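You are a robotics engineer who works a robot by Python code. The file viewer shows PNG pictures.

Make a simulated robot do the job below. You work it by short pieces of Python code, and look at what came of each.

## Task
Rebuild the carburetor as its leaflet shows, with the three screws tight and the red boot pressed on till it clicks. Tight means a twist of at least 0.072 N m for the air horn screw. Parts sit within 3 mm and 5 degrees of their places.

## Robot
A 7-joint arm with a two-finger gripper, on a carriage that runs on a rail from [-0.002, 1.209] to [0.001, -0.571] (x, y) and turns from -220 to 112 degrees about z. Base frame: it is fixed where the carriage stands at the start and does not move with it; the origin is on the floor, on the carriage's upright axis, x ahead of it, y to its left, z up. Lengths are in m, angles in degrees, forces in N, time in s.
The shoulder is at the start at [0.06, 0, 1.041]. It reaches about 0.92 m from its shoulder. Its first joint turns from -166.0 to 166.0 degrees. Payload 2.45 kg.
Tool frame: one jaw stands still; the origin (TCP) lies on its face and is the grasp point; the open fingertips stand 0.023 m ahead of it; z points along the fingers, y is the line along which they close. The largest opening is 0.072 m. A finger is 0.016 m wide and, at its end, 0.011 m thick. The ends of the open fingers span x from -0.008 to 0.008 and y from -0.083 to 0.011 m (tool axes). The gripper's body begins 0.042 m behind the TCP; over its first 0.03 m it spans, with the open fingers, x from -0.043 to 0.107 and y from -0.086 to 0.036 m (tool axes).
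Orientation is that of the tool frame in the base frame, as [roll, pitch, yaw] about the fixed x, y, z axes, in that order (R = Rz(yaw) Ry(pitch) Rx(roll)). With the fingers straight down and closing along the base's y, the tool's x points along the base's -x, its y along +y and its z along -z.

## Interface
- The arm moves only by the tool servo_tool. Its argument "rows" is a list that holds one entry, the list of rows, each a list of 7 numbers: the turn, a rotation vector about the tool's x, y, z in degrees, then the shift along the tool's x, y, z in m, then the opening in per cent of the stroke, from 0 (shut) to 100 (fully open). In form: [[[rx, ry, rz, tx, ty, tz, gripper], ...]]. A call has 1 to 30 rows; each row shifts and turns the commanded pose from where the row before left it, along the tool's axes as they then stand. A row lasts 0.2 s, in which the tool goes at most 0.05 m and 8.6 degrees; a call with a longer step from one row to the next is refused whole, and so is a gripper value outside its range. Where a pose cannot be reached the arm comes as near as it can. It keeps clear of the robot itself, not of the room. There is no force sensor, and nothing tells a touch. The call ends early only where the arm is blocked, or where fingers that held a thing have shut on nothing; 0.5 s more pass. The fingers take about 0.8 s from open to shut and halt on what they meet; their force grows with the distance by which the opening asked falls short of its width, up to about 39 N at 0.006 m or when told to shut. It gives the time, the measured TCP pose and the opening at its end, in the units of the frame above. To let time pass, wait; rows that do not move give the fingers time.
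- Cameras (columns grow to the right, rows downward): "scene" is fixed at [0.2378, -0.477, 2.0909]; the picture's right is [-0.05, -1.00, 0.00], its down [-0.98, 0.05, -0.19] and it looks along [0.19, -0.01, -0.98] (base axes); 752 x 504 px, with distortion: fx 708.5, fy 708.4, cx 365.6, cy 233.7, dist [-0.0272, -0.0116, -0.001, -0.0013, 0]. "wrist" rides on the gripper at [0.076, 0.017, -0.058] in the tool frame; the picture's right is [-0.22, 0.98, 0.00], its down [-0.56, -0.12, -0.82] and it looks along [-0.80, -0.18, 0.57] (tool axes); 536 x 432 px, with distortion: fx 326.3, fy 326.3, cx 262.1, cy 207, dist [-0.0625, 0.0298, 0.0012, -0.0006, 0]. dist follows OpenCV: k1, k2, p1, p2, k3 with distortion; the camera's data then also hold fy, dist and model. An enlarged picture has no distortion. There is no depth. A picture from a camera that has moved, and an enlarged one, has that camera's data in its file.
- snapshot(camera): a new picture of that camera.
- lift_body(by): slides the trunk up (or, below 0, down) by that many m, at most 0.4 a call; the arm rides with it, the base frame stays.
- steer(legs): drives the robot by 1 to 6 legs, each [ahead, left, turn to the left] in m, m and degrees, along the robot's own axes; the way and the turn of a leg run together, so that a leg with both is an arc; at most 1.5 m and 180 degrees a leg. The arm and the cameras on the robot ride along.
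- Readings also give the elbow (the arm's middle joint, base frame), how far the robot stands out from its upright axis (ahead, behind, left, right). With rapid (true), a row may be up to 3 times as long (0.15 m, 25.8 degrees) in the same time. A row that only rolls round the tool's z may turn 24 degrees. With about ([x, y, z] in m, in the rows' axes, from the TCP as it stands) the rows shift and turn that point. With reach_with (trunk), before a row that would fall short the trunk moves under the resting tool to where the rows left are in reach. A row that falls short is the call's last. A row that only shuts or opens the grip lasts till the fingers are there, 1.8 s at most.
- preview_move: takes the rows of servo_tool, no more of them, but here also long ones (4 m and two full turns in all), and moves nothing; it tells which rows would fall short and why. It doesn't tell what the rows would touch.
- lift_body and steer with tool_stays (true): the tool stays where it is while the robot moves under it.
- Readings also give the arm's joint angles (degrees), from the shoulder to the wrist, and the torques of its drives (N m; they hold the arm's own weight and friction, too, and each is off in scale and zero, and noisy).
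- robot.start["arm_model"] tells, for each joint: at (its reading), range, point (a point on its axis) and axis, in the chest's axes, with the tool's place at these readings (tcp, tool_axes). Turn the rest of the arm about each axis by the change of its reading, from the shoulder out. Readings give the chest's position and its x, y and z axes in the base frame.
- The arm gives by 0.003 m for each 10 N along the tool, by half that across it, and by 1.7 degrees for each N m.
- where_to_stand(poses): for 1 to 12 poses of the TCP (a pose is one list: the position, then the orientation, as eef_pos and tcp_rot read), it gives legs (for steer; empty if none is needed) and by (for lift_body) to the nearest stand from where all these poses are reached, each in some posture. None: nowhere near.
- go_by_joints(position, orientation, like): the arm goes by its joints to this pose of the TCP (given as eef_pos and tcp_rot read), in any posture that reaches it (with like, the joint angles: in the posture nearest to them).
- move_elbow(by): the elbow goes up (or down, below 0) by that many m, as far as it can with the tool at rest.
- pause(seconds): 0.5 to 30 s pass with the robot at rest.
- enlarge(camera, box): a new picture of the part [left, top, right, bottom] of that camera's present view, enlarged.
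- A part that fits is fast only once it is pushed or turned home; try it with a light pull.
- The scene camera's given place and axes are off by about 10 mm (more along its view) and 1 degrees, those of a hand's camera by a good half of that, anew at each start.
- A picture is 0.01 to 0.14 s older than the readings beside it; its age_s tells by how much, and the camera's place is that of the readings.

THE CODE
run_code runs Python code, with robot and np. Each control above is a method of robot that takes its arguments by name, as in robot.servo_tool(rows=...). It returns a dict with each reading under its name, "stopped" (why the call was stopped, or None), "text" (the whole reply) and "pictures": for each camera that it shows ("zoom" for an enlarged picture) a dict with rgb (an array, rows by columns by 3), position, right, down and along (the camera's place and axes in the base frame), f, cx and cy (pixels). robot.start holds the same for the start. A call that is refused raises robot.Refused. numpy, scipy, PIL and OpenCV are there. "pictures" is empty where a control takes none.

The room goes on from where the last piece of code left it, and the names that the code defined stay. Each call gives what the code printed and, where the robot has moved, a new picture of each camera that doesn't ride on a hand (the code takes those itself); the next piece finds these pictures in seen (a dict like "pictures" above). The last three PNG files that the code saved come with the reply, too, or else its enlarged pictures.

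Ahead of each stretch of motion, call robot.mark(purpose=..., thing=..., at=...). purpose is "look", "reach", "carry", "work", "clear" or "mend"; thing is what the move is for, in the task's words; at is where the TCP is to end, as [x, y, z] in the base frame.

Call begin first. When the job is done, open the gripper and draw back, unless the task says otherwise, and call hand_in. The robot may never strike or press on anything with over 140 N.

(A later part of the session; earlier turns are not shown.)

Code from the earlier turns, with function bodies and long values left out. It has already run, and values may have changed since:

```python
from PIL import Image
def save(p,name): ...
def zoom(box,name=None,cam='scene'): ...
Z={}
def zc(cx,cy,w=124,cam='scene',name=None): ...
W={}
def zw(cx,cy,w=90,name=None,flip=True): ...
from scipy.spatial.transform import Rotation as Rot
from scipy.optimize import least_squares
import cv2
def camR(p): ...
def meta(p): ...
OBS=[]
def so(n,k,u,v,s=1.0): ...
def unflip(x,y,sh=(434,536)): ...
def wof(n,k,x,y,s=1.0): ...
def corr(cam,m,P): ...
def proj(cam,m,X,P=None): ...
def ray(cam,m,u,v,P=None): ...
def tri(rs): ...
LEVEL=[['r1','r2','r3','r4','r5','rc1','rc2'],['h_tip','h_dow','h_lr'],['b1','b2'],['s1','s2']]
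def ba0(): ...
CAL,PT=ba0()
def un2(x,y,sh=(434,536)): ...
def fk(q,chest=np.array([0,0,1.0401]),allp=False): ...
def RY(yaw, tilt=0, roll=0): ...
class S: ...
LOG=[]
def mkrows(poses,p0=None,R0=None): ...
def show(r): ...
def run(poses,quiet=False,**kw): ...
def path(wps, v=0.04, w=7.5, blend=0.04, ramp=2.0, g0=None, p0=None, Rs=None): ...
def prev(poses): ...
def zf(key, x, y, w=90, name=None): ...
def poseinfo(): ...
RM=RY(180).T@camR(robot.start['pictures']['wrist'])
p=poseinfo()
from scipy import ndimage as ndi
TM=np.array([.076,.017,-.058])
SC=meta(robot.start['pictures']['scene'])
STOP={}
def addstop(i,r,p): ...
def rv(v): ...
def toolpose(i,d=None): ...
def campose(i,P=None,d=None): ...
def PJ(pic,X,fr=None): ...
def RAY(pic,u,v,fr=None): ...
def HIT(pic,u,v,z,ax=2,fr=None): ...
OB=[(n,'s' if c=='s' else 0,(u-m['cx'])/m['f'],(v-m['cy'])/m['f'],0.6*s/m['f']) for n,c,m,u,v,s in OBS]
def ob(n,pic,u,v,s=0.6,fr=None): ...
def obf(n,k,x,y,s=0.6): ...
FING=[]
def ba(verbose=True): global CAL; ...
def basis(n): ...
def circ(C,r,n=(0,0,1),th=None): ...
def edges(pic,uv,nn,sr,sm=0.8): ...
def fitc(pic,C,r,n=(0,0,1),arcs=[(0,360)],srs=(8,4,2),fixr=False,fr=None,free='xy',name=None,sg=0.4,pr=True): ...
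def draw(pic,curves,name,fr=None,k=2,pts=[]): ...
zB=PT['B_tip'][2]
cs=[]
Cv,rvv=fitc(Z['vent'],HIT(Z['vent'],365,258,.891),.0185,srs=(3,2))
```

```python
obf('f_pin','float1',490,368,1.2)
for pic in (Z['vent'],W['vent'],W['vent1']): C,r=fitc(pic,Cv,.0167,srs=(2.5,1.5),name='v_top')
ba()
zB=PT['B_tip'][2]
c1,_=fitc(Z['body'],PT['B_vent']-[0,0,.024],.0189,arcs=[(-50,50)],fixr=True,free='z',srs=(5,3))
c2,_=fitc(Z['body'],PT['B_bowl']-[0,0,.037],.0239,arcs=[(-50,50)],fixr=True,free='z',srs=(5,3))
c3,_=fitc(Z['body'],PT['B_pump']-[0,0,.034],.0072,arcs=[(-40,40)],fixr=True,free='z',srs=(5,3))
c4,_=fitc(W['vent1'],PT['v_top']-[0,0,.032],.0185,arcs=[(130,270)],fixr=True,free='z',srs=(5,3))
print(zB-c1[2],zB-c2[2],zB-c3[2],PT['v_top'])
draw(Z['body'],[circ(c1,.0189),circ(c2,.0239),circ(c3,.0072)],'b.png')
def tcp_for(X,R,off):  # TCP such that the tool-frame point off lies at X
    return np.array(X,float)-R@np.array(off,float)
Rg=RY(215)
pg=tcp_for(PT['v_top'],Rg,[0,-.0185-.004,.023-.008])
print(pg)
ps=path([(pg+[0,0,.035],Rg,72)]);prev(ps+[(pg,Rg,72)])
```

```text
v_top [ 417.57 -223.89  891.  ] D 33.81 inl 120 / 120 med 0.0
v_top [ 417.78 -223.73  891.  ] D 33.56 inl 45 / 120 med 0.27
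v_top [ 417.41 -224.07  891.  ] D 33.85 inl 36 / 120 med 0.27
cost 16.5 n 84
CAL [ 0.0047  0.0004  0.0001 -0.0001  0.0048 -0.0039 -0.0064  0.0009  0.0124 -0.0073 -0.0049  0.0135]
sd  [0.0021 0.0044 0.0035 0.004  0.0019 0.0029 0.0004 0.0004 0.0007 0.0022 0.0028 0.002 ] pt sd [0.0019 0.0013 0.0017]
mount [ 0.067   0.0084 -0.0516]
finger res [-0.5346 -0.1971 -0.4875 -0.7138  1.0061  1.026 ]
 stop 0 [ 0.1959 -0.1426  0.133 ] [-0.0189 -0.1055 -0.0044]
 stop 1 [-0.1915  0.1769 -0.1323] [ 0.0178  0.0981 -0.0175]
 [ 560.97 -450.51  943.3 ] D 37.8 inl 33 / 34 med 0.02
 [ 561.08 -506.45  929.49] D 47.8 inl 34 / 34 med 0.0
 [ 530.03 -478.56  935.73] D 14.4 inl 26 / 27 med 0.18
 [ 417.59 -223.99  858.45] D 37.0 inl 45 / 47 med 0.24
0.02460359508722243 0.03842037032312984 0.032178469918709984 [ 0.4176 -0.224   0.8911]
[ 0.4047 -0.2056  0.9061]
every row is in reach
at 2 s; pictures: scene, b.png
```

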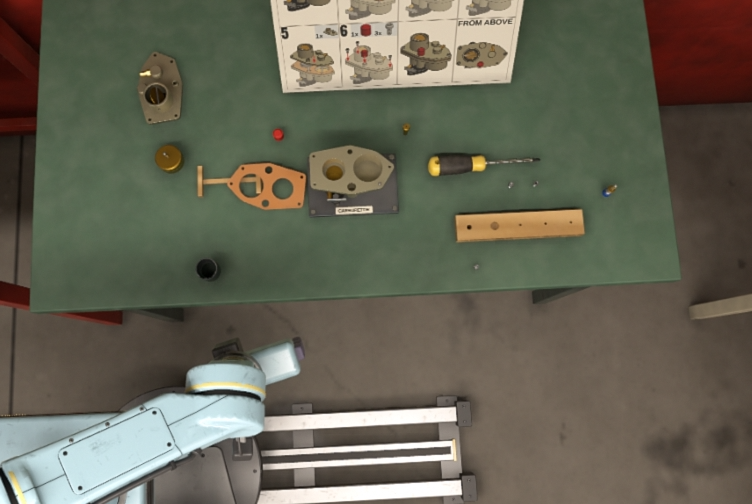

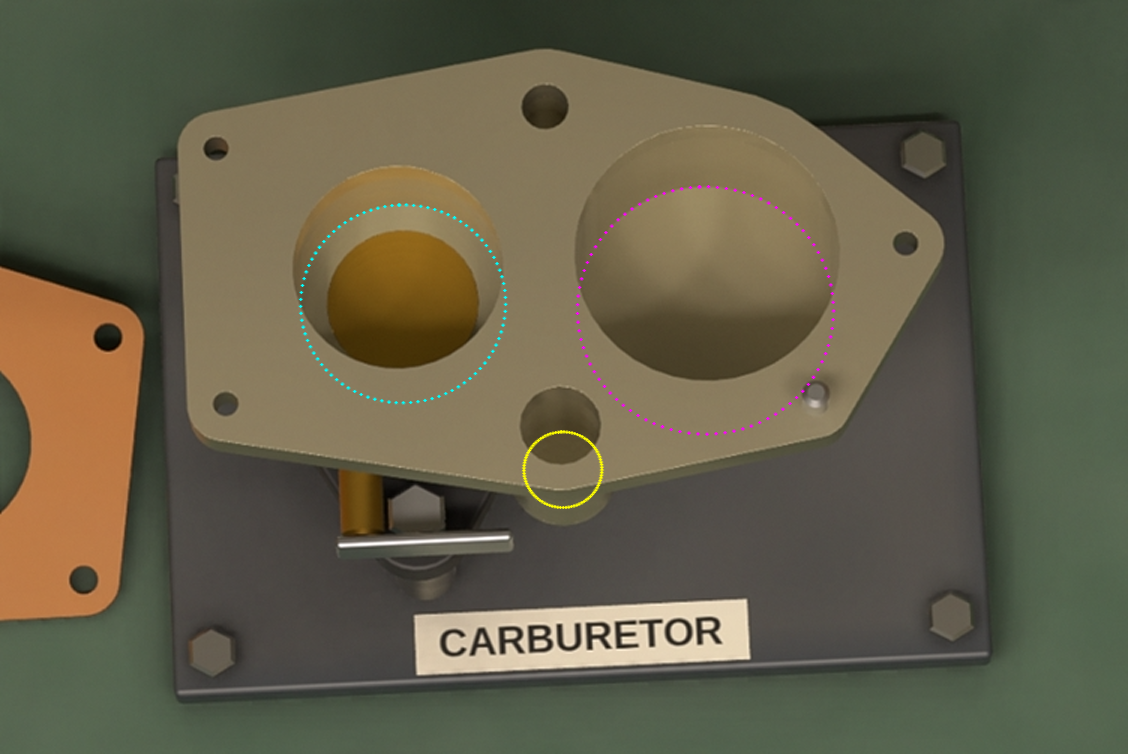

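```python
def look(name='a.png'):
    p=robot.snapshot(camera='wrist')['pictures']['wrist'];i=len(LOG)
    if i not in STOP: addstop(i,S.last,p)
    s=STOP[i];print('stop',i,'vs cmd mm: fk',np.round((s['fk']-S.p)*1e3,1),'read',np.round((s['pr']-S.p)*1e3,1),'cam',np.round((s['pc']-S.p)*1e3,1),'rot',np.round(np.degrees(Rot.from_matrix(s['R0']@S.R.T).as_rotvec()),2))
    if name: Image.fromarray(p['rgb'][::-1,::-1]).resize((1072,864),Image.BICUBIC).save(name)
    return i
DW=np.array([-0.0625,0.0298,0.0012,-0.0006,0]);DS=np.array([-0.0272,-0.0116,-0.001,-0.0013,0])
def zat(X,w=90,fr=None,cam='wrist',key=None):
    i=len(LOG) if cam=='wrist' else 's';c,R=campose(i if fr is None else fr);x=(np.array(X,float)-c)@R
    K,D,Wd,H=(np.array([[326.3,0,262.1],[0,326.3,207],[0,0,1]]),DW,536,432) if cam=='wrist' else (np.array([[708.5,0,365.6],[0,708.4,233.7],[0,0,1]]),DS,752,504)
    u,v=cv2.projectPoints(x[None],np.zeros(3),np.zeros(3),K,D)[0].ravel();h=w*H/Wd
    if not(0<u<Wd and 0<v<H and x[2]>0): print('out of view',u,v)
    u=min(max(u,w/2),Wd-w/2);v=min(max(v,h/2),H-h/2)
    z=zoom([int(u-w/2),int(v-h/2),int(u+w/2),int(v+h/2)],None,cam);z['stop']=i
    if key: W[key]=z
    return z
robot.mark(purpose='reach',thing='venturi',at=list(map(float,pg)))
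run(ps);look()
z=zat(PT['v_top']-[0,0,.01],130,key='v2');draw(z,[circ(PT['v_top'],.0169),circ(PT['v_top']-[0,0,.0326],.0185)],'b.png')
o=S.last['opening'];z=zat([0,-o,.02],90,'t',key='mf2');draw(z,[[.008,-o,.023],[-.008,-o,.023]],'c.png','t')
```

```text
t 4.3 pos [0.4055, -0.2057, 0.9402] rot [-180.0, 0.0, -145.3] open 0.0515 | err mm [ 0.8 -0.1 -0.9] deg [-0.  -0.  -0.3] stopped None
   q [36.0, 26.5, 6.3, 125.2, -14.4, 33.1, -68.3] tau [1.79, -23.31, 0.35, -5.58, 0.27, -0.13, 0.02] chest [-0.0002, -0.0001, 1.0401]
stop 2 vs cmd mm: fk [ 0.5 -1.5 -2.8] read [ 0.8 -0.1 -0.9] cam [ 1.3 -1.1 -1.5] rot [-0.03  0.01 -0.32]
at 4 s; pictures: scene, a.png, b.png, c.png
```

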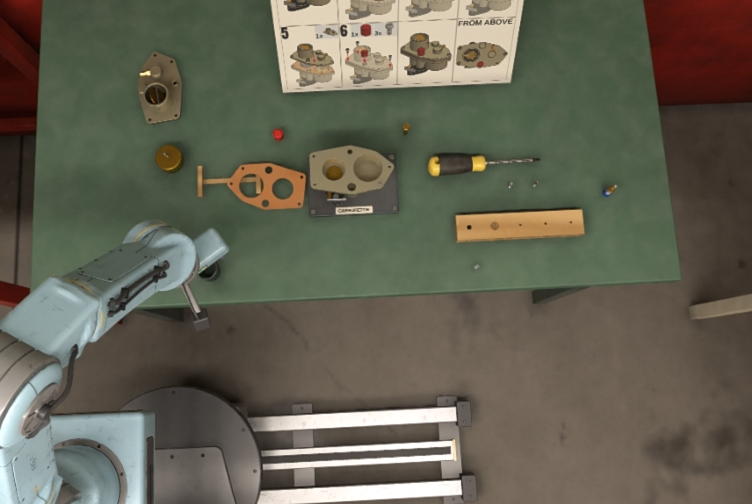

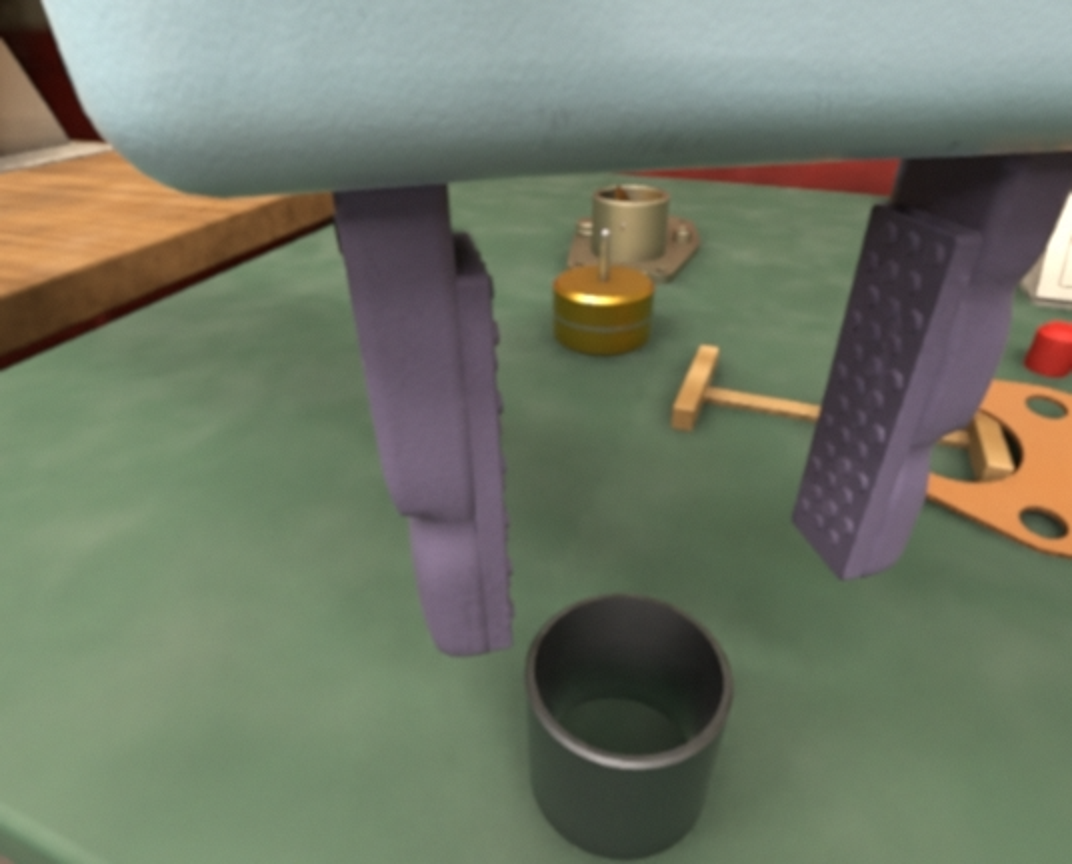

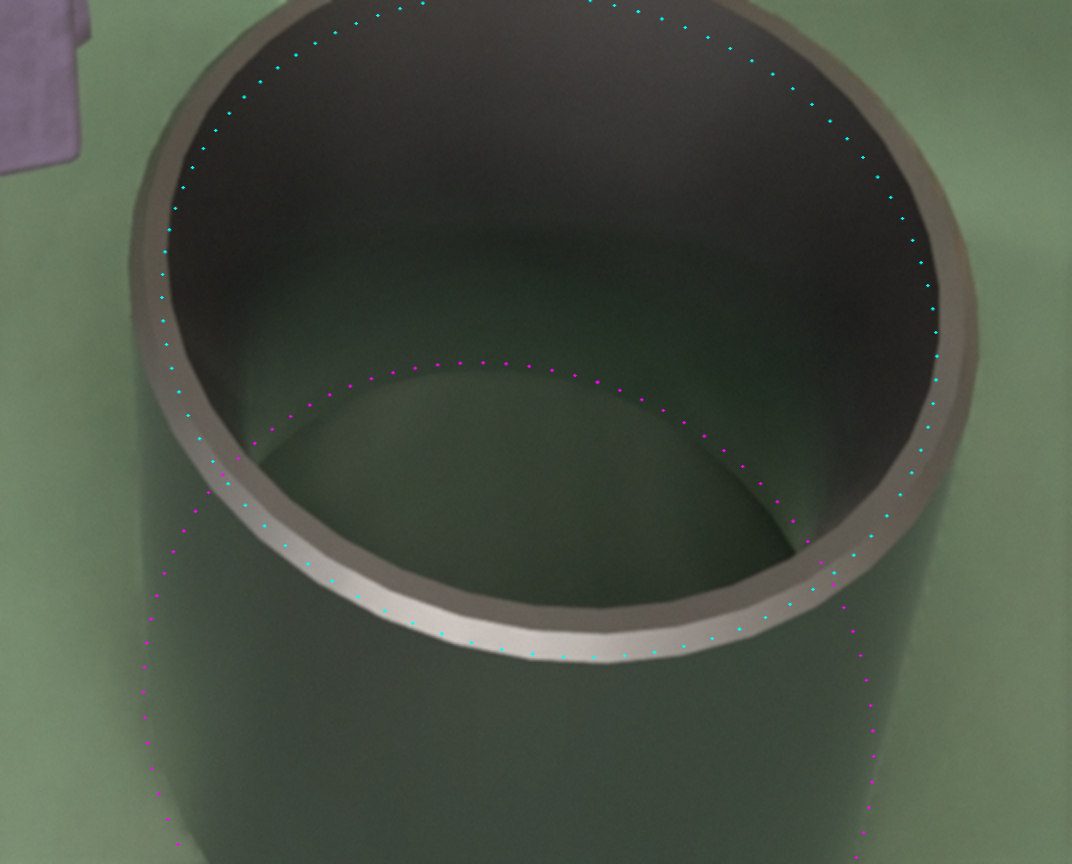

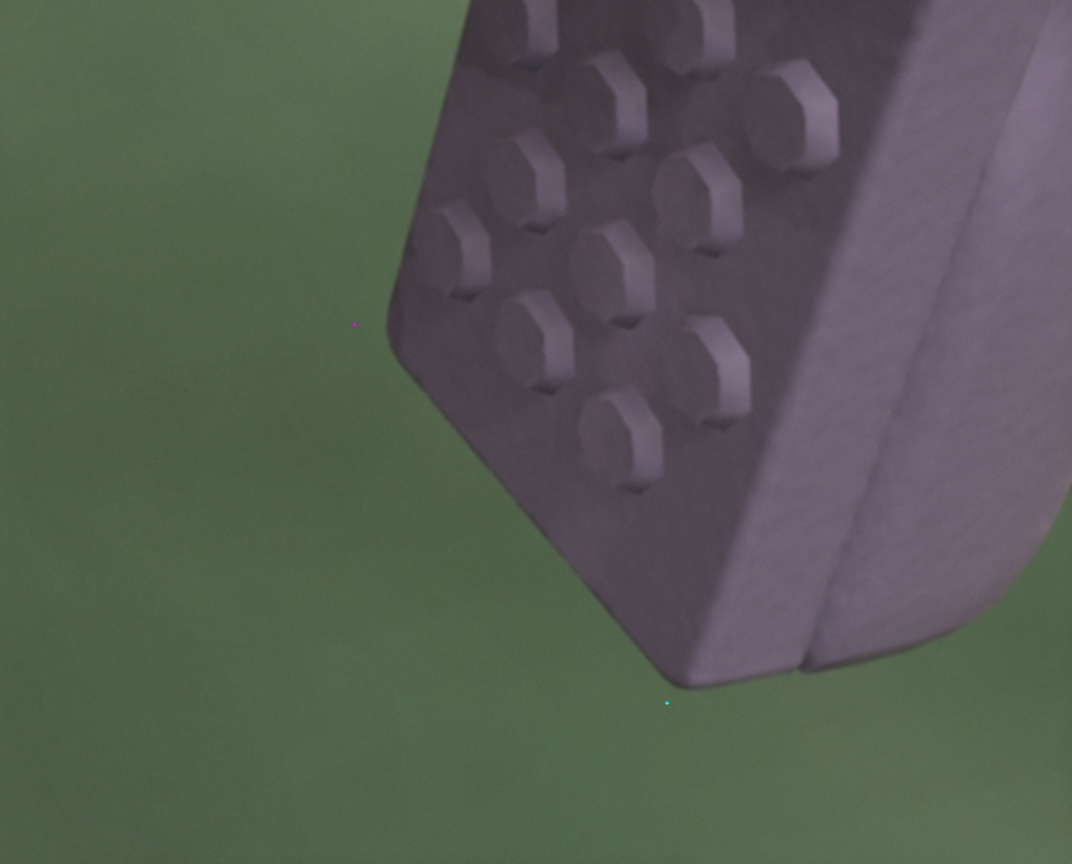

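```python
G3=np.array([PT[n] for n in ['g_dow','g_lo','g_rl','g_ru','g_tip','g_up']]);ng=np.linalg.svd(G3-G3.mean(0))[2][2];ng*=np.sign(ng[2]);print(ng)
RAD={}
for n,r0 in [('g_dow',.0027),('g_lo',.0066),('g_rl',.0027),('g_ru',.0027),('g_tip',.0027),('g_up',.0068)]:
    C,r=fitc(Z['gasket'],PT[n],r0,ng,srs=(3,2),name=n);RAD[n]=(r,ng)
for n,r0 in [('h_tip',.0027),('h_dow',.0027),('h_lr',.0027),('h_boss',.0032)]:
    C,r=fitc(Z['horn'],PT[n],r0,srs=(2,1.5),name=n);RAD[n]=(r,(0,0,1))
C,r=fitc(Z['horn'],HIT(Z['horn'],316,447,PT['h_tip'][2]),.0027,srs=(2,1.5),name='h_ll');RAD['h_ll']=(r,(0,0,1));fitc(W['float1'],C,r,srs=(2,1.5),name='h_ll');PT['h_ll']=C;LEVEL[1].append('h_ll')
z=zat(PT['v_top'],130,key='v2');C,r=fitc(z,PT['v_top']+Rg@[-.0025,0,0],.0167,srs=(6,4,2),name='v_top',sg=1)
for n in ['g_lo','g_up']:
    z=zat(PT[n]);C,r=fitc(z,PT[n],*RAD[n],srs=(10,4,2),name=n,sg=.8)
draw(z,[circ(C,r,ng),PT['boot']],'a.png');W['g2']=z
z=zat(PT['f_pin']-[0,0,.01],100,key='f2');draw(z,[PT['f_pin']]+[circ(PT[n],*RAD[n],np.arange(0,6.2,.5)) for n in ['h_lr','h_ll','h_boss','h_dow']],'b.png')
z=zat([.008,0,.018],90,'t',key='ff2');draw(z,[[.008,0,.023],[[.008,0,zz] for zz in np.arange(0,.022,.001)],[[.008,yy,.023] for yy in np.arange(.001,.01,.001)]],'c.png','t')
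```

```text
[-0.1712  0.0009  0.9852]
g_dow [ 597.29 -286.39  872.46] D 5.54 inl 120 / 120 med 0.01
g_lo [ 534.46 -323.62  861.56] D 13.34 inl 120 / 120 med 0.01
g_rl [ 530.92 -383.7   861.02] D 5.6 inl 120 / 120 med 0.01
g_ru [ 577.59 -390.53  869.1 ] D 5.51 inl 120 / 120 med 0.03
g_tip [ 571.63 -264.42  867.97] D 5.58 inl 120 / 120 med 0.01
g_up [ 592.81 -332.18  871.73] D 13.68 inl 120 / 120 med 0.01
h_tip [ 825.16 -124.86  863.82] D 5.55 inl 120 / 120 med 0.04
h_dow [ 811.15 -155.9   863.82] D 5.6 inl 120 / 120 med 0.21
h_lr [ 705.82 -164.55  863.81] D 5.59 inl 120 / 120 med 0.04
h_boss [ 766.07 -163.73  869.97] D 7.14 inl 120 / 120 med 0.08
h_ll [ 699.59 -117.01  863.82] D 5.6 inl 120 / 120 med 0.13
h_ll [ 698.76 -117.36  863.82] D 5.3 inl 120 / 120 med 0.06
v_top [ 419.75 -223.57  891.06] D 34.17 inl 120 / 120 med 0.21
g_lo [ 536.15 -323.4   861.86] D 13.36 inl 120 / 120 med 0.25
g_up [ 594.34 -331.8   872.  ] D 13.73 inl 120 / 120 med 0.24
at 4 s; pictures: a.png, b.png, c.png
```

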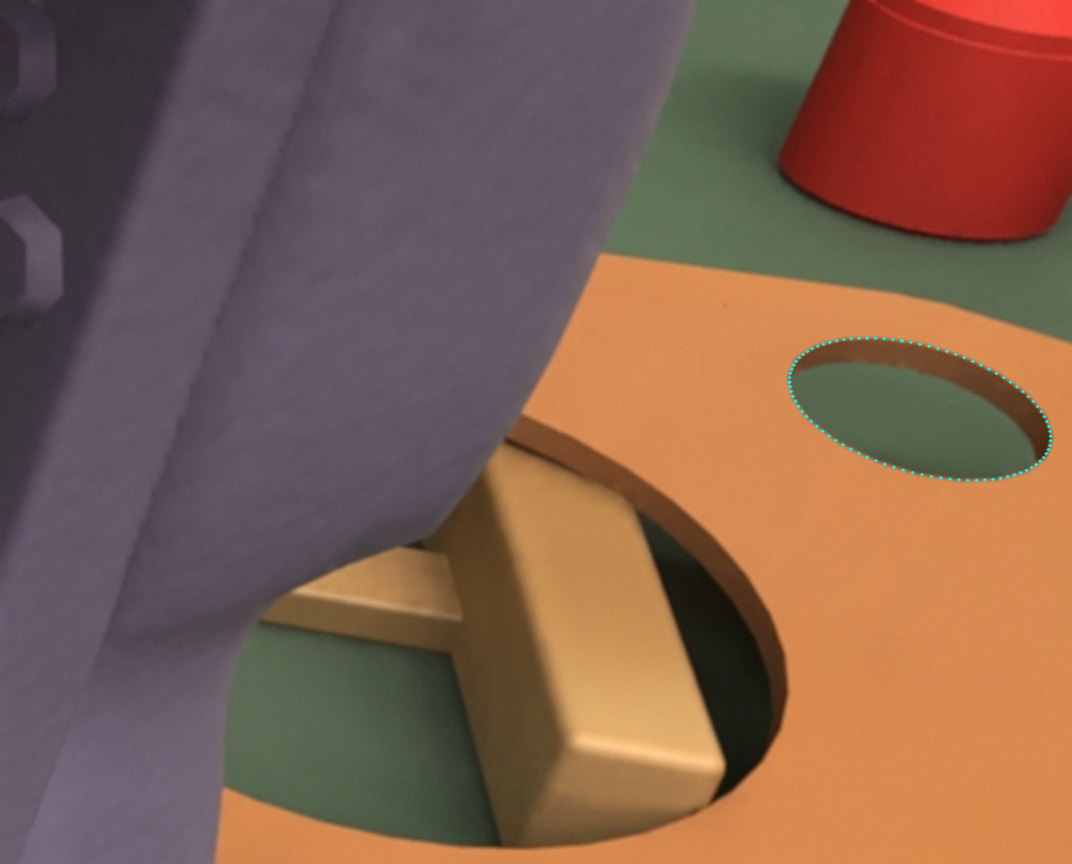

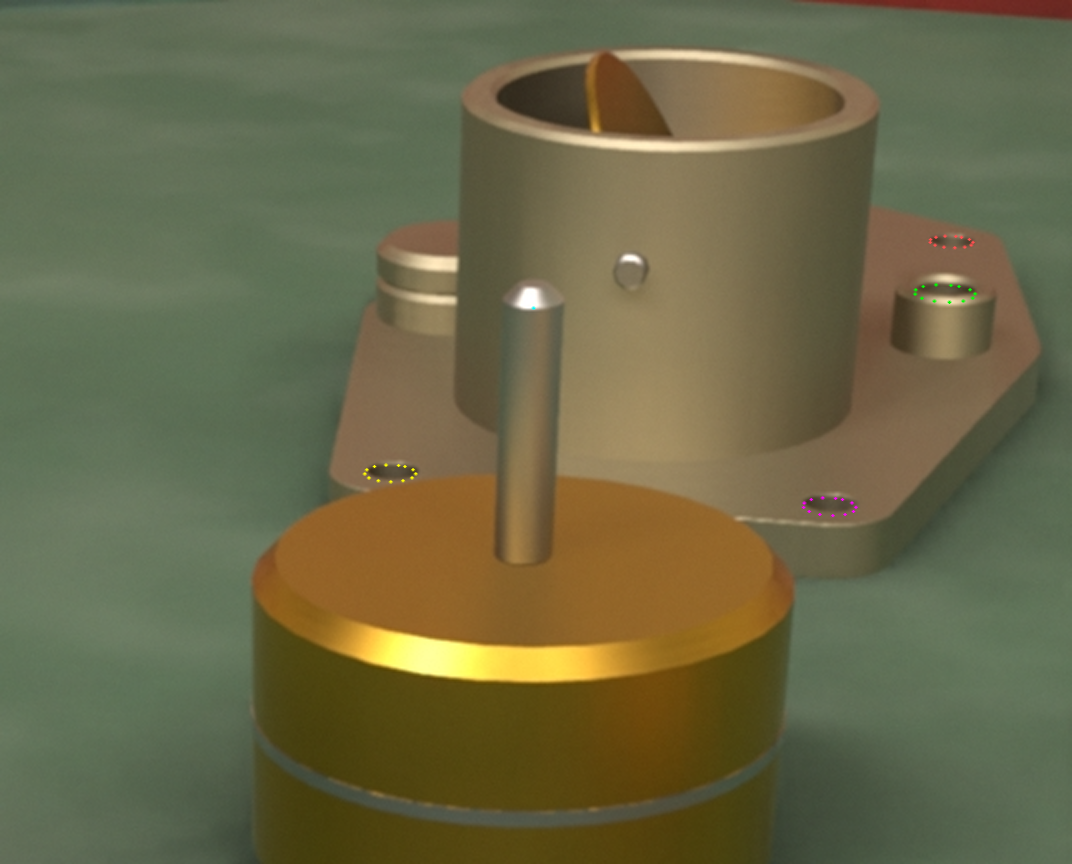

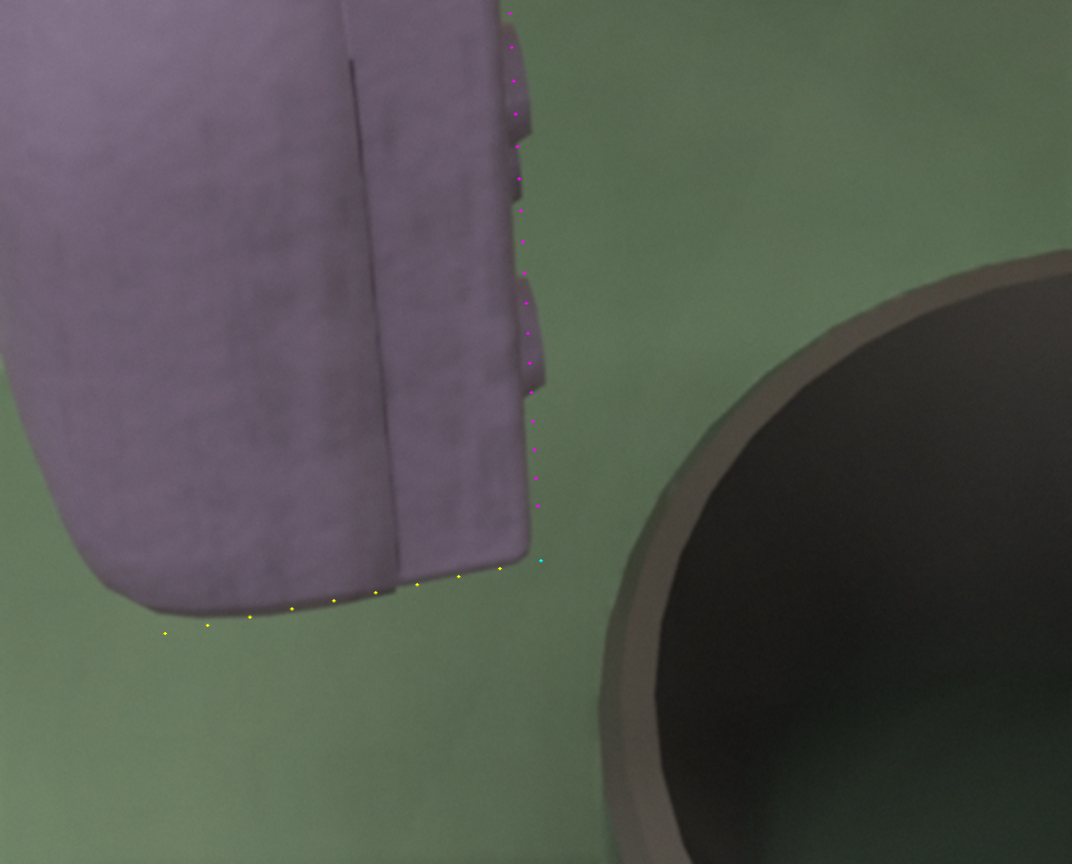

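```python
for n in ['h_lr','h_ll','h_dow']: fitc(W['f2'],PT[n],*RAD[n],srs=(3,2),name=n,sg=.7)
OB[:]=[o for o in OB if not(o[0]=='f_pin' and o[1] in(0,1))];obf('f_pin','f2',534,283,1)
FOB=[]
def fob(k,sx,o,uv,s=0.0015): pic=W[k];FOB.append((sx,o,(uv[0]-pic['cx'])/pic['f'],(uv[1]-pic['cy'])/pic['f'],s))
fob('ff2',1,None,unflip(531,557),.0008);fob('mf',1,.072,un2(610,90));fob('mf',-1,.072,un2(893,352));fob('mf2',1,.0517,unflip(686,692));fob('mf2',-1,.0517,unflip(383,340))
def setfing(hw,e):
    FING[:]=[(np.array([sx*hw,e if o is None else -o-e,.023]),a,b,s) for sx,o,a,b,s in FOB]
def ffit():
    def f(x):
        P=CAL.copy();P[6:9]=x[:3];setfing(x[3],x[4]);c,R=campose('t',P)
        return np.concatenate([(((pp-c)@R)[:2]/((pp-c)@R)[2]-[a,b])/s for pp,a,b,s in FING])
    s=least_squares(f,np.r_[CAL[6:9],.008,.0005],x_scale=1e-3);print(s.x,s.fun,np.sqrt(np.diag(np.linalg.inv(s.jac.T@s.jac))))
ffit();setfing(.008,.0006);ba();ffit();setfing(.008,.0006)
print(PT['v_top'],PT['f_pin'],PT['B_vent'])
def intool(X,i=None):
    p,R=toolpose(len(LOG) if i is None else i);return R.T@(np.array(X)-p)
print(intool(PT['v_top']))
fitc(W['v2'],PT['v_top'],.0169,srs=(4,2));fitc(Z['vent'],PT['v_top'],.0169,srs=(2,1.5))
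```

```text
h_lr [ 706.7  -164.37  863.81] D 5.28 inl 120 / 120 med 0.19
h_ll [ 700.29 -117.06  863.82] D 5.4 inl 117 / 120 med 0.11
h_dow [ 811.49 -155.89  863.82] D 5.36 inl 118 / 120 med 0.03
[-0.0058  0.0015  0.0102  0.0077  0.0009] [ 0.0896  0.4611 -0.2073 -1.1211 -0.0181 -0.0378  0.5004 -0.2787 -0.5266  0.4905] [0.0002 0.0002 0.001  0.0001 0.0003]
cost 31.4 n 100
CAL [ 0.0041  0.0035 -0.0028  0.0029  0.0052 -0.0037 -0.0061  0.0009  0.0111 -0.0098 -0.0049  0.013 ]
sd  [0.0018 0.0039 0.0018 0.0032 0.0015 0.0016 0.0002 0.0002 0.0002 0.0015 0.0016 0.0012] pt sd [0.0007 0.0005 0.0007]
mount [ 0.0679  0.009  -0.0524]
finger res [-0.7639 -0.5295 -1.7204 -1.7942  1.5598  1.9405  0.2302 -1.1055  1.6934  2.5445]
 stop 0 [ 0.2866 -0.3164  0.3455] [ 0.0044 -0.047  -0.0325]
 stop 1 [0.3495 0.2254 0.0486] [ 0.0573  0.104  -0.0295]
 stop 2 [-0.6086  0.12   -0.3937] [-0.0002 -0.0383 -0.006 ]
[-0.0058  0.0012  0.0102  0.0077  0.0009] [ 0.1435  0.742  -0.3824 -1.3793  0.0933 -0.1944  0.3713 -0.4345 -0.426   0.4439] [0.0002 0.0002 0.001  0.0001 0.0003]
[ 0.4179 -0.2235  0.892 ] [ 0.6203 -0.1557  0.9101] [ 0.5613 -0.4503  0.9692]
[-0.0012 -0.0213  0.0466]
 [ 418.   -223.49  891.99] D 34.08 inl 120 / 120 med 0.23
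 [ 417.92 -223.5   891.99] D 33.86 inl 120 / 120 med 0.0
at 4 s; pictures: none, as the robot has not moved
```

```python
setfing(.0077,.0008);ba()
S.p=S.p+np.array([.0001,-.0012,-.002])
def goal(X,R,off):
    # command that puts tool point off at X, given the present error between the command and the fitted pose
    p,Rt=toolpose(len(LOG));return tcp_for(X,R,off)-(p-S.p)
print(intool(PT['v_top']),(toolpose(2)[0]-S.p)*1e3)
pg=goal(PT['v_top'],Rg,[0,-.0185-.0008,.0162])
mid=pg+Rg@[0,.001,-.012]
run(path([(mid,Rg,66),(pg,Rg,62)],v=.015,ramp=1)+[(pg,Rg,40)]);look()
z=zat(PT['v_top']-[0,0,.005],190,key='v3');C,r=fitc(z,PT['v_top'],.0169,arcs=[(-150,80)],srs=(10,5,2));print(intool(C))
draw(z,[circ(C,r),circ(C-[0,0,.0326],.0185)],'b.png')
```

```text
cost 19.5 n 100
CAL [ 0.0048  0.0025 -0.0027  0.0016  0.0048 -0.0015 -0.0058  0.0013  0.0107 -0.009  -0.0067  0.0148]
sd  [0.0018 0.0039 0.0018 0.0032 0.0015 0.0016 0.0002 0.0002 0.0002 0.0015 0.0016 0.0012] pt sd [0.0007 0.0005 0.0007]
mount [ 0.068   0.0093 -0.0529]
finger res [-0.2084 -0.176  -0.4441 -0.6904  0.2552  0.4808  0.5342 -0.089  -0.0333  0.8369]
 stop 0 [ 0.076  -0.0657  0.3346] [ 0.0013 -0.0432 -0.008 ]
 stop 1 [0.4635 0.2039 0.0661] [ 0.0312  0.0918 -0.0235]
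 stop 2 [-0.5188 -0.1042 -0.4015] [ 0.0113 -0.0508  0.0083]
[-0.001  -0.0211  0.0462] [ 0.0736 -0.0471 -0.5274]
t 6.5 pos [0.4066, -0.2068, 0.9091] rot [180.0, -0.1, -145.1] open 0.0364 | err mm [-0.  1. -0.] deg [-0.06  0.08 -0.1 ] stopped None
   q [35.2, 30.5, 5.5, 125.8, -13.9, 27.7, -66.2] tau [1.45, -24.08, 0.51, -4.67, 0.18, -0.03, 0.0] chest [-0.0003, -0.0003, 1.0401]
stop 3 vs cmd mm: fk [ 0.4  0.4 -1. ] read [-0.  1. -0.] cam [ 2.  -0.8 -0.6] rot [-0.01  0.02 -0.05]
 [ 418.21 -222.71  892.39] D 34.43 inl 72 / 77 med 0.22
[-0.0003 -0.0187  0.016 ]
at 7 s; pictures: scene, a.png, b.png
```

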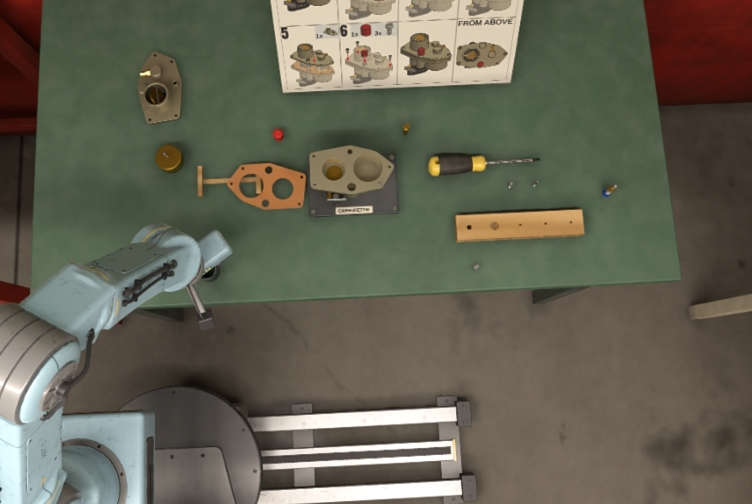

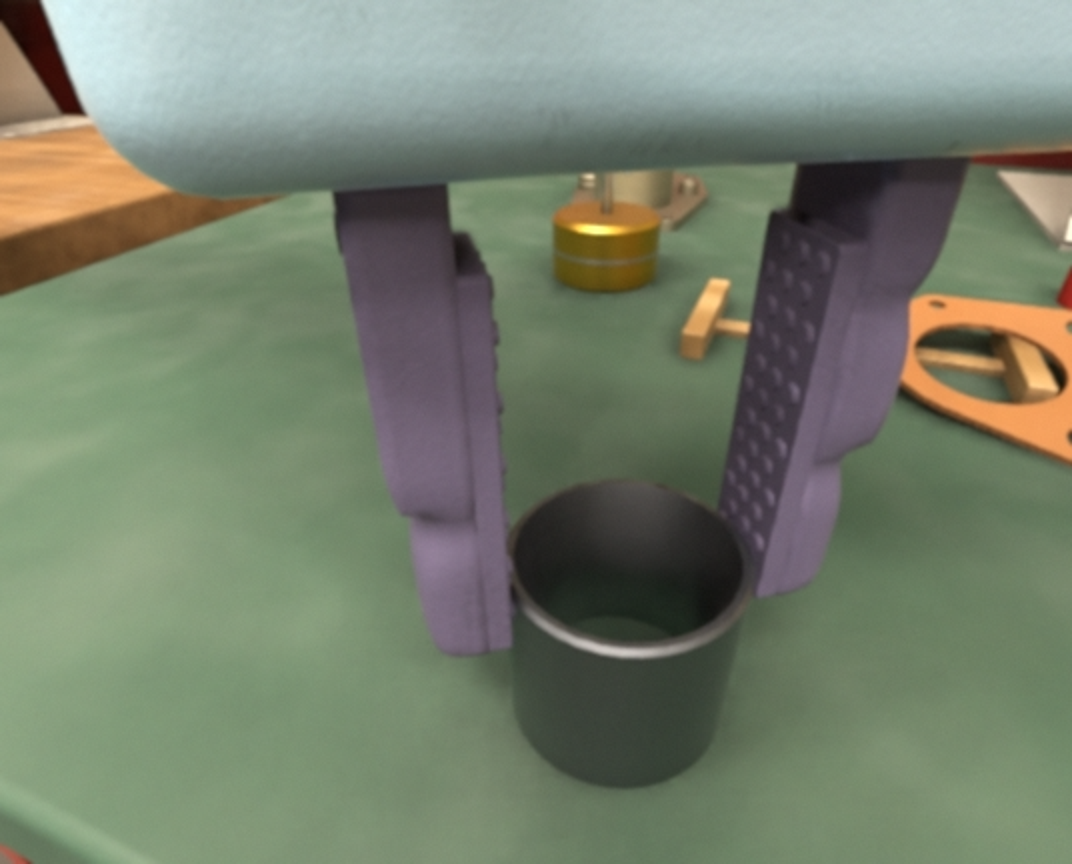

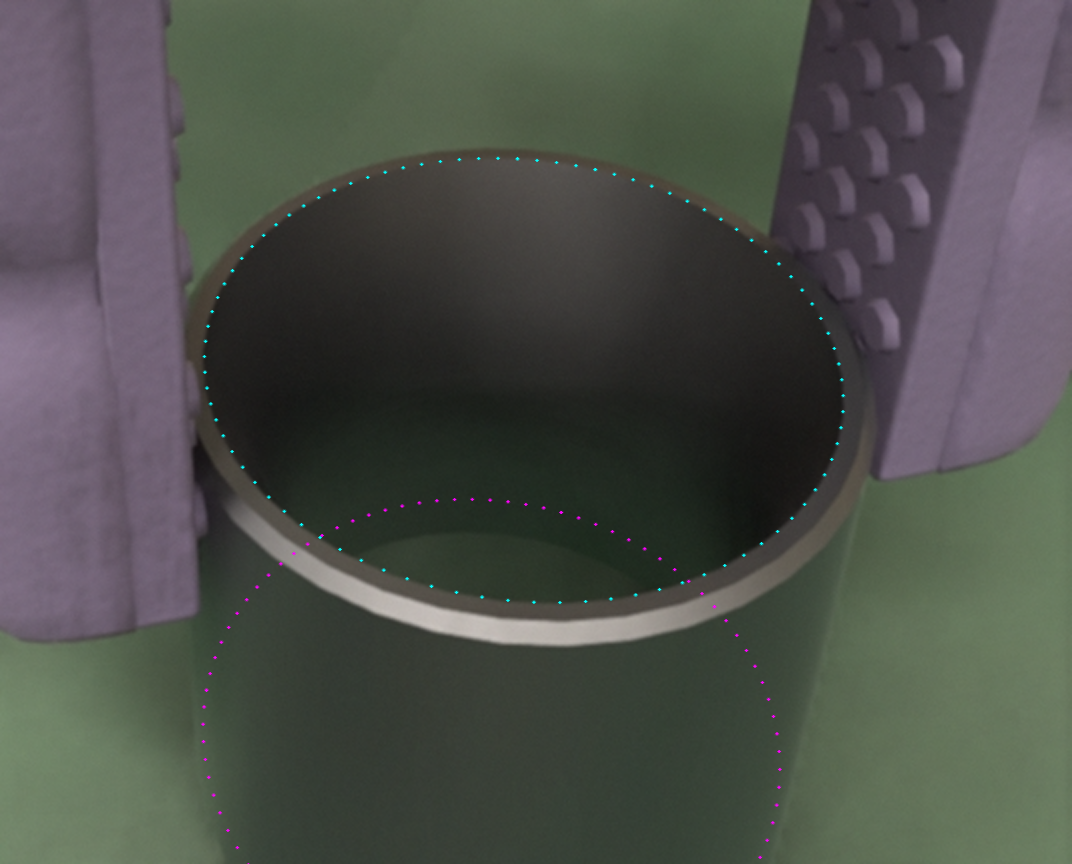

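```python
C,r=fitc(W['v3'],[-.0003,-.0187,.016],.0170,fixr=True,free='xyz',fr='t',srs=(6,3,2))
robot.mark(purpose='carry',thing='venturi',at=[.561,-.432,.993])
Rp=RY(180);pp=tcp_for(PT['B_vent'],Rp,[0,-.0185,.0486])
run(path([(S.p+[0,0,.04],Rg,40),(pp+[0,.24,.022],Rp,40)]))
def steer(dy,**kw):
    c0=np.array(S.last['chest position']);r=robot.steer(legs=[[0,dy,0]],**kw);S.last=r
    if not kw: S.p=S.p+np.array(r['chest position'])-c0
    LOG.append((S.p.copy(),S.R.copy(),{k:v for k,v in r.items() if k!='pictures'}));show(r);print(r['robot x, y, heading'],r['chest axes']);return r
r=steer(-.24);look()
```

```text
[  0.69 -18.32  15.08] D 34.0 inl 115 / 120 med 0.23
t 8.5 pos [0.5616, -0.1899, 1.0403] rot [180.0, -0.1, 180.0] open 0.0364 | err mm [0.9 2.4 0.4] deg [ 0.   0.1 -0. ] stopped None
   q [19.6, 31.3, -1.6, 91.7, -17.4, 67.1, -39.9] tau [1.87, -28.92, -0.1, -8.4, 0.21, -0.1, 0.03] chest [-0.0003, -0.0003, 1.0401]
t 10.5 pos [0.5618, -0.4241, 1.04] rot [180.0, -0.2, -179.6] open 0.0364 | err mm [ 0.   5.2 -0.2] deg [-0.   0.2  0.4] stopped None
   q [19.7, 31.3, -1.6, 91.8, -17.4, 66.9, -39.9] tau [2.09, -29.26, 0.14, -8.57, 0.2, 0.05, -0.02] chest [0.0008, -0.2373, 1.0404]
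[0.0011, -0.2362, 0.4] [[1.0, 0.0058, 0.0], [-0.0058, 1.0, 0.0001], [0.0, -0.0001, 1.0]]
stop 5 vs cmd mm: fk [-0.3  1.6  0.7] read [ 0.   5.2 -0.2] cam [0.5 3.7 0.9] rot [-0.    0.18  0.24]
at 10 s; pictures: scene, a.png
```

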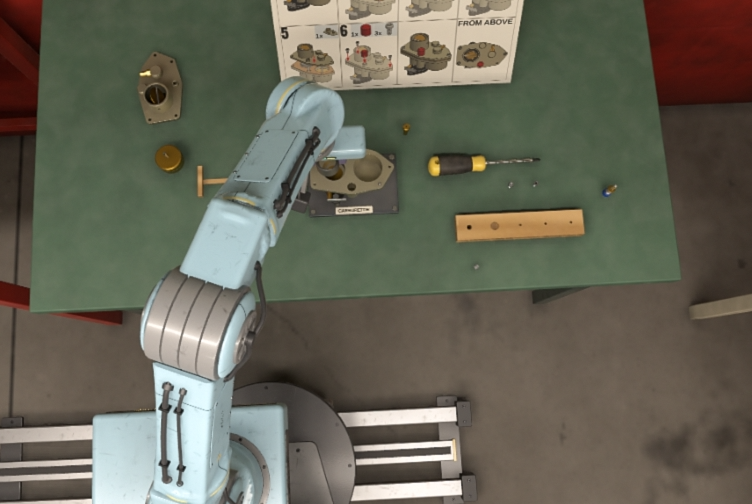

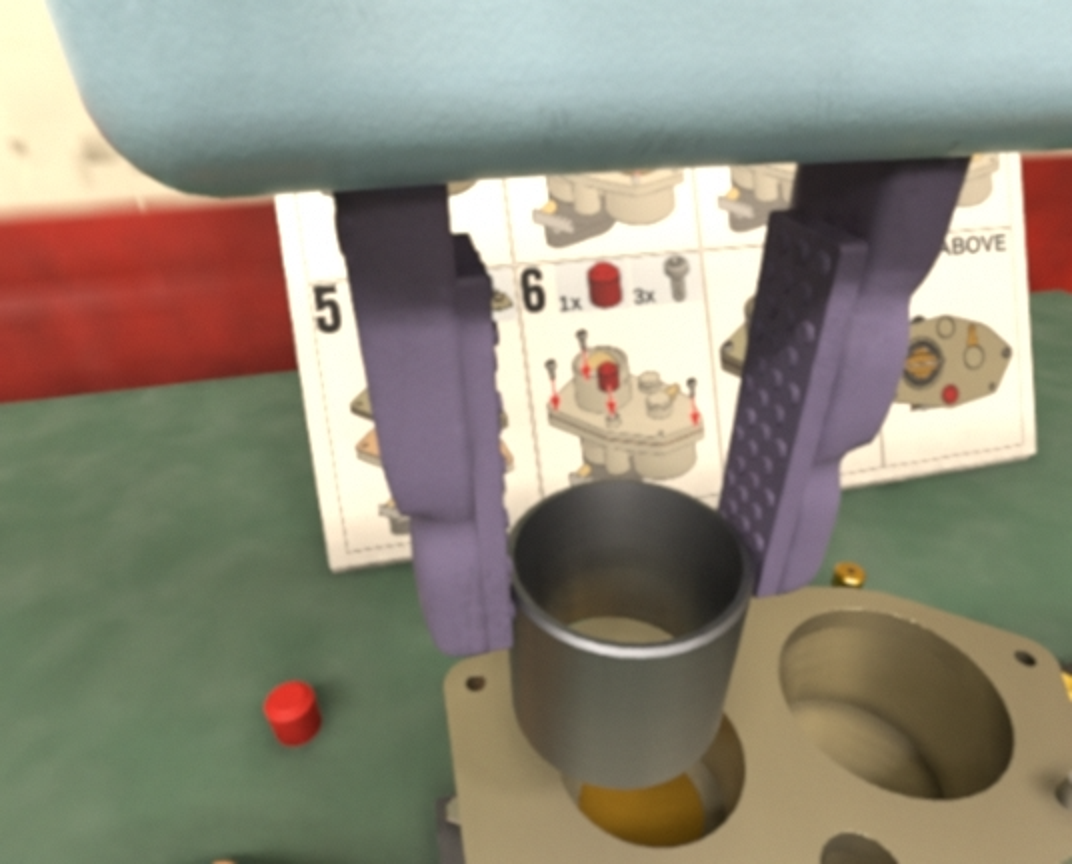

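```python
def chest(r):
    U,_,Vt=np.linalg.svd(np.array(r['chest axes']).T);return np.array(r['chest position']),U@Vt
def fkr(r):
    c,Rc=chest(r);f,Rf=fk(r['joint angles'],np.zeros(3));return c+Rc@f,Rc@Rf
c,Rc=chest(S.last);S.p=c+Rc@(S.p-c);S.R=Rc@S.R
def steer(dy):
    c0,R0=chest(S.last);r=robot.steer(legs=[[0,dy,0]]);S.last=r;c1,R1=chest(r)
    S.p=c1+R1@R0.T@(S.p-c0);S.R=R1@R0.T@S.R
    LOG.append((S.p.copy(),S.R.copy(),{k:v for k,v in r.items() if k!='pictures'}));show(r);print(r['robot x, y, heading'],r['chest axes']);return r
def addstop(i,r,p):
    f,Rf=fkr(r);Rr=Rot.from_euler('xyz',r['tcp_rot'],degrees=True).as_matrix();Rc=camR(p)@RM.T
    R=Rot.from_matrix([Rf,Rr,Rc]).mean().as_matrix();pc=np.array(p['position'])-R@TM;pr=np.array(r['eef_pos'])
    p0=0.5*f+0.15*pc+0.15*pr+0.2*S.p
    STOP[i]=dict(p0=p0,R0=R,d=np.zeros(6),fk=f,pr=pr,pc=pc,cmd=S.p.copy(),Rcmd=S.R.copy(),open=r['opening'])
del STOP[5];look(None)
for n,r0 in [('B_vent',.0189),('B_bowl',.0239),('B_pump',.0072),('B_jet',.0042),('B_lf',.00225),('B_ln',.00225),('B_tip',.00225)]: RAD[n]=(r0,(0,0,1))
def meas(n,w=90,srs=(25,10,4,2),**kw):
    z=zat(PT[n],w,key=n+'_%d'%len(LOG));C,r=fitc(z,PT[n],*RAD[n],srs=srs[:1],fixr=True,pr=False,**kw);C,r=fitc(z,C,*RAD[n],srs=srs[1:],name=n,sg=z['f']*.0004,**kw);return z,circ(C,r,RAD[n][1])
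meas('B_lf');meas('B_tip');z,c=meas('B_bowl',150);z,c=meas('B_vent',140,arcs=[(120,290)]);
zv=zat([0,-.0185,.04],160,'t',key='v5')
Cb,r=fitc(zv,[0.0007,-.0184,.0476],.0185,arcs=[(-45,85)],fr='t',srs=(10,5,2))
draw(z,[c],'a.png');draw(zv,[circ(Cb,r)],'b.png','t')
z=zat(PT['boot'],key='boot5');draw(z,[PT['boot']],'c.png')
```

```text
stop 5 vs cmd mm: fk [-0.3  1.6  0.7] read [-1.1  1.9 -0.2] cam [-0.6  0.6  0.9] rot [-0.01  0.18  0.02]
B_lf [ 584.87 -419.34  969.35] D 4.51 inl 120 / 120 med 0.24
B_tip [ 561.   -543.91  969.37] D 4.5 inl 120 / 120 med 0.23
B_bowl [ 560.9  -507.72  969.36] D 48.0 inl 118 / 120 med 0.24
B_vent [ 560.89 -451.51  969.34] D 38.06 inl 56 / 57 med 0.23
 [  1.44 -18.09  47.6 ] D 37.14 inl 32 / 44 med 0.24
at 10 s; pictures: a.png, b.png, c.png
```

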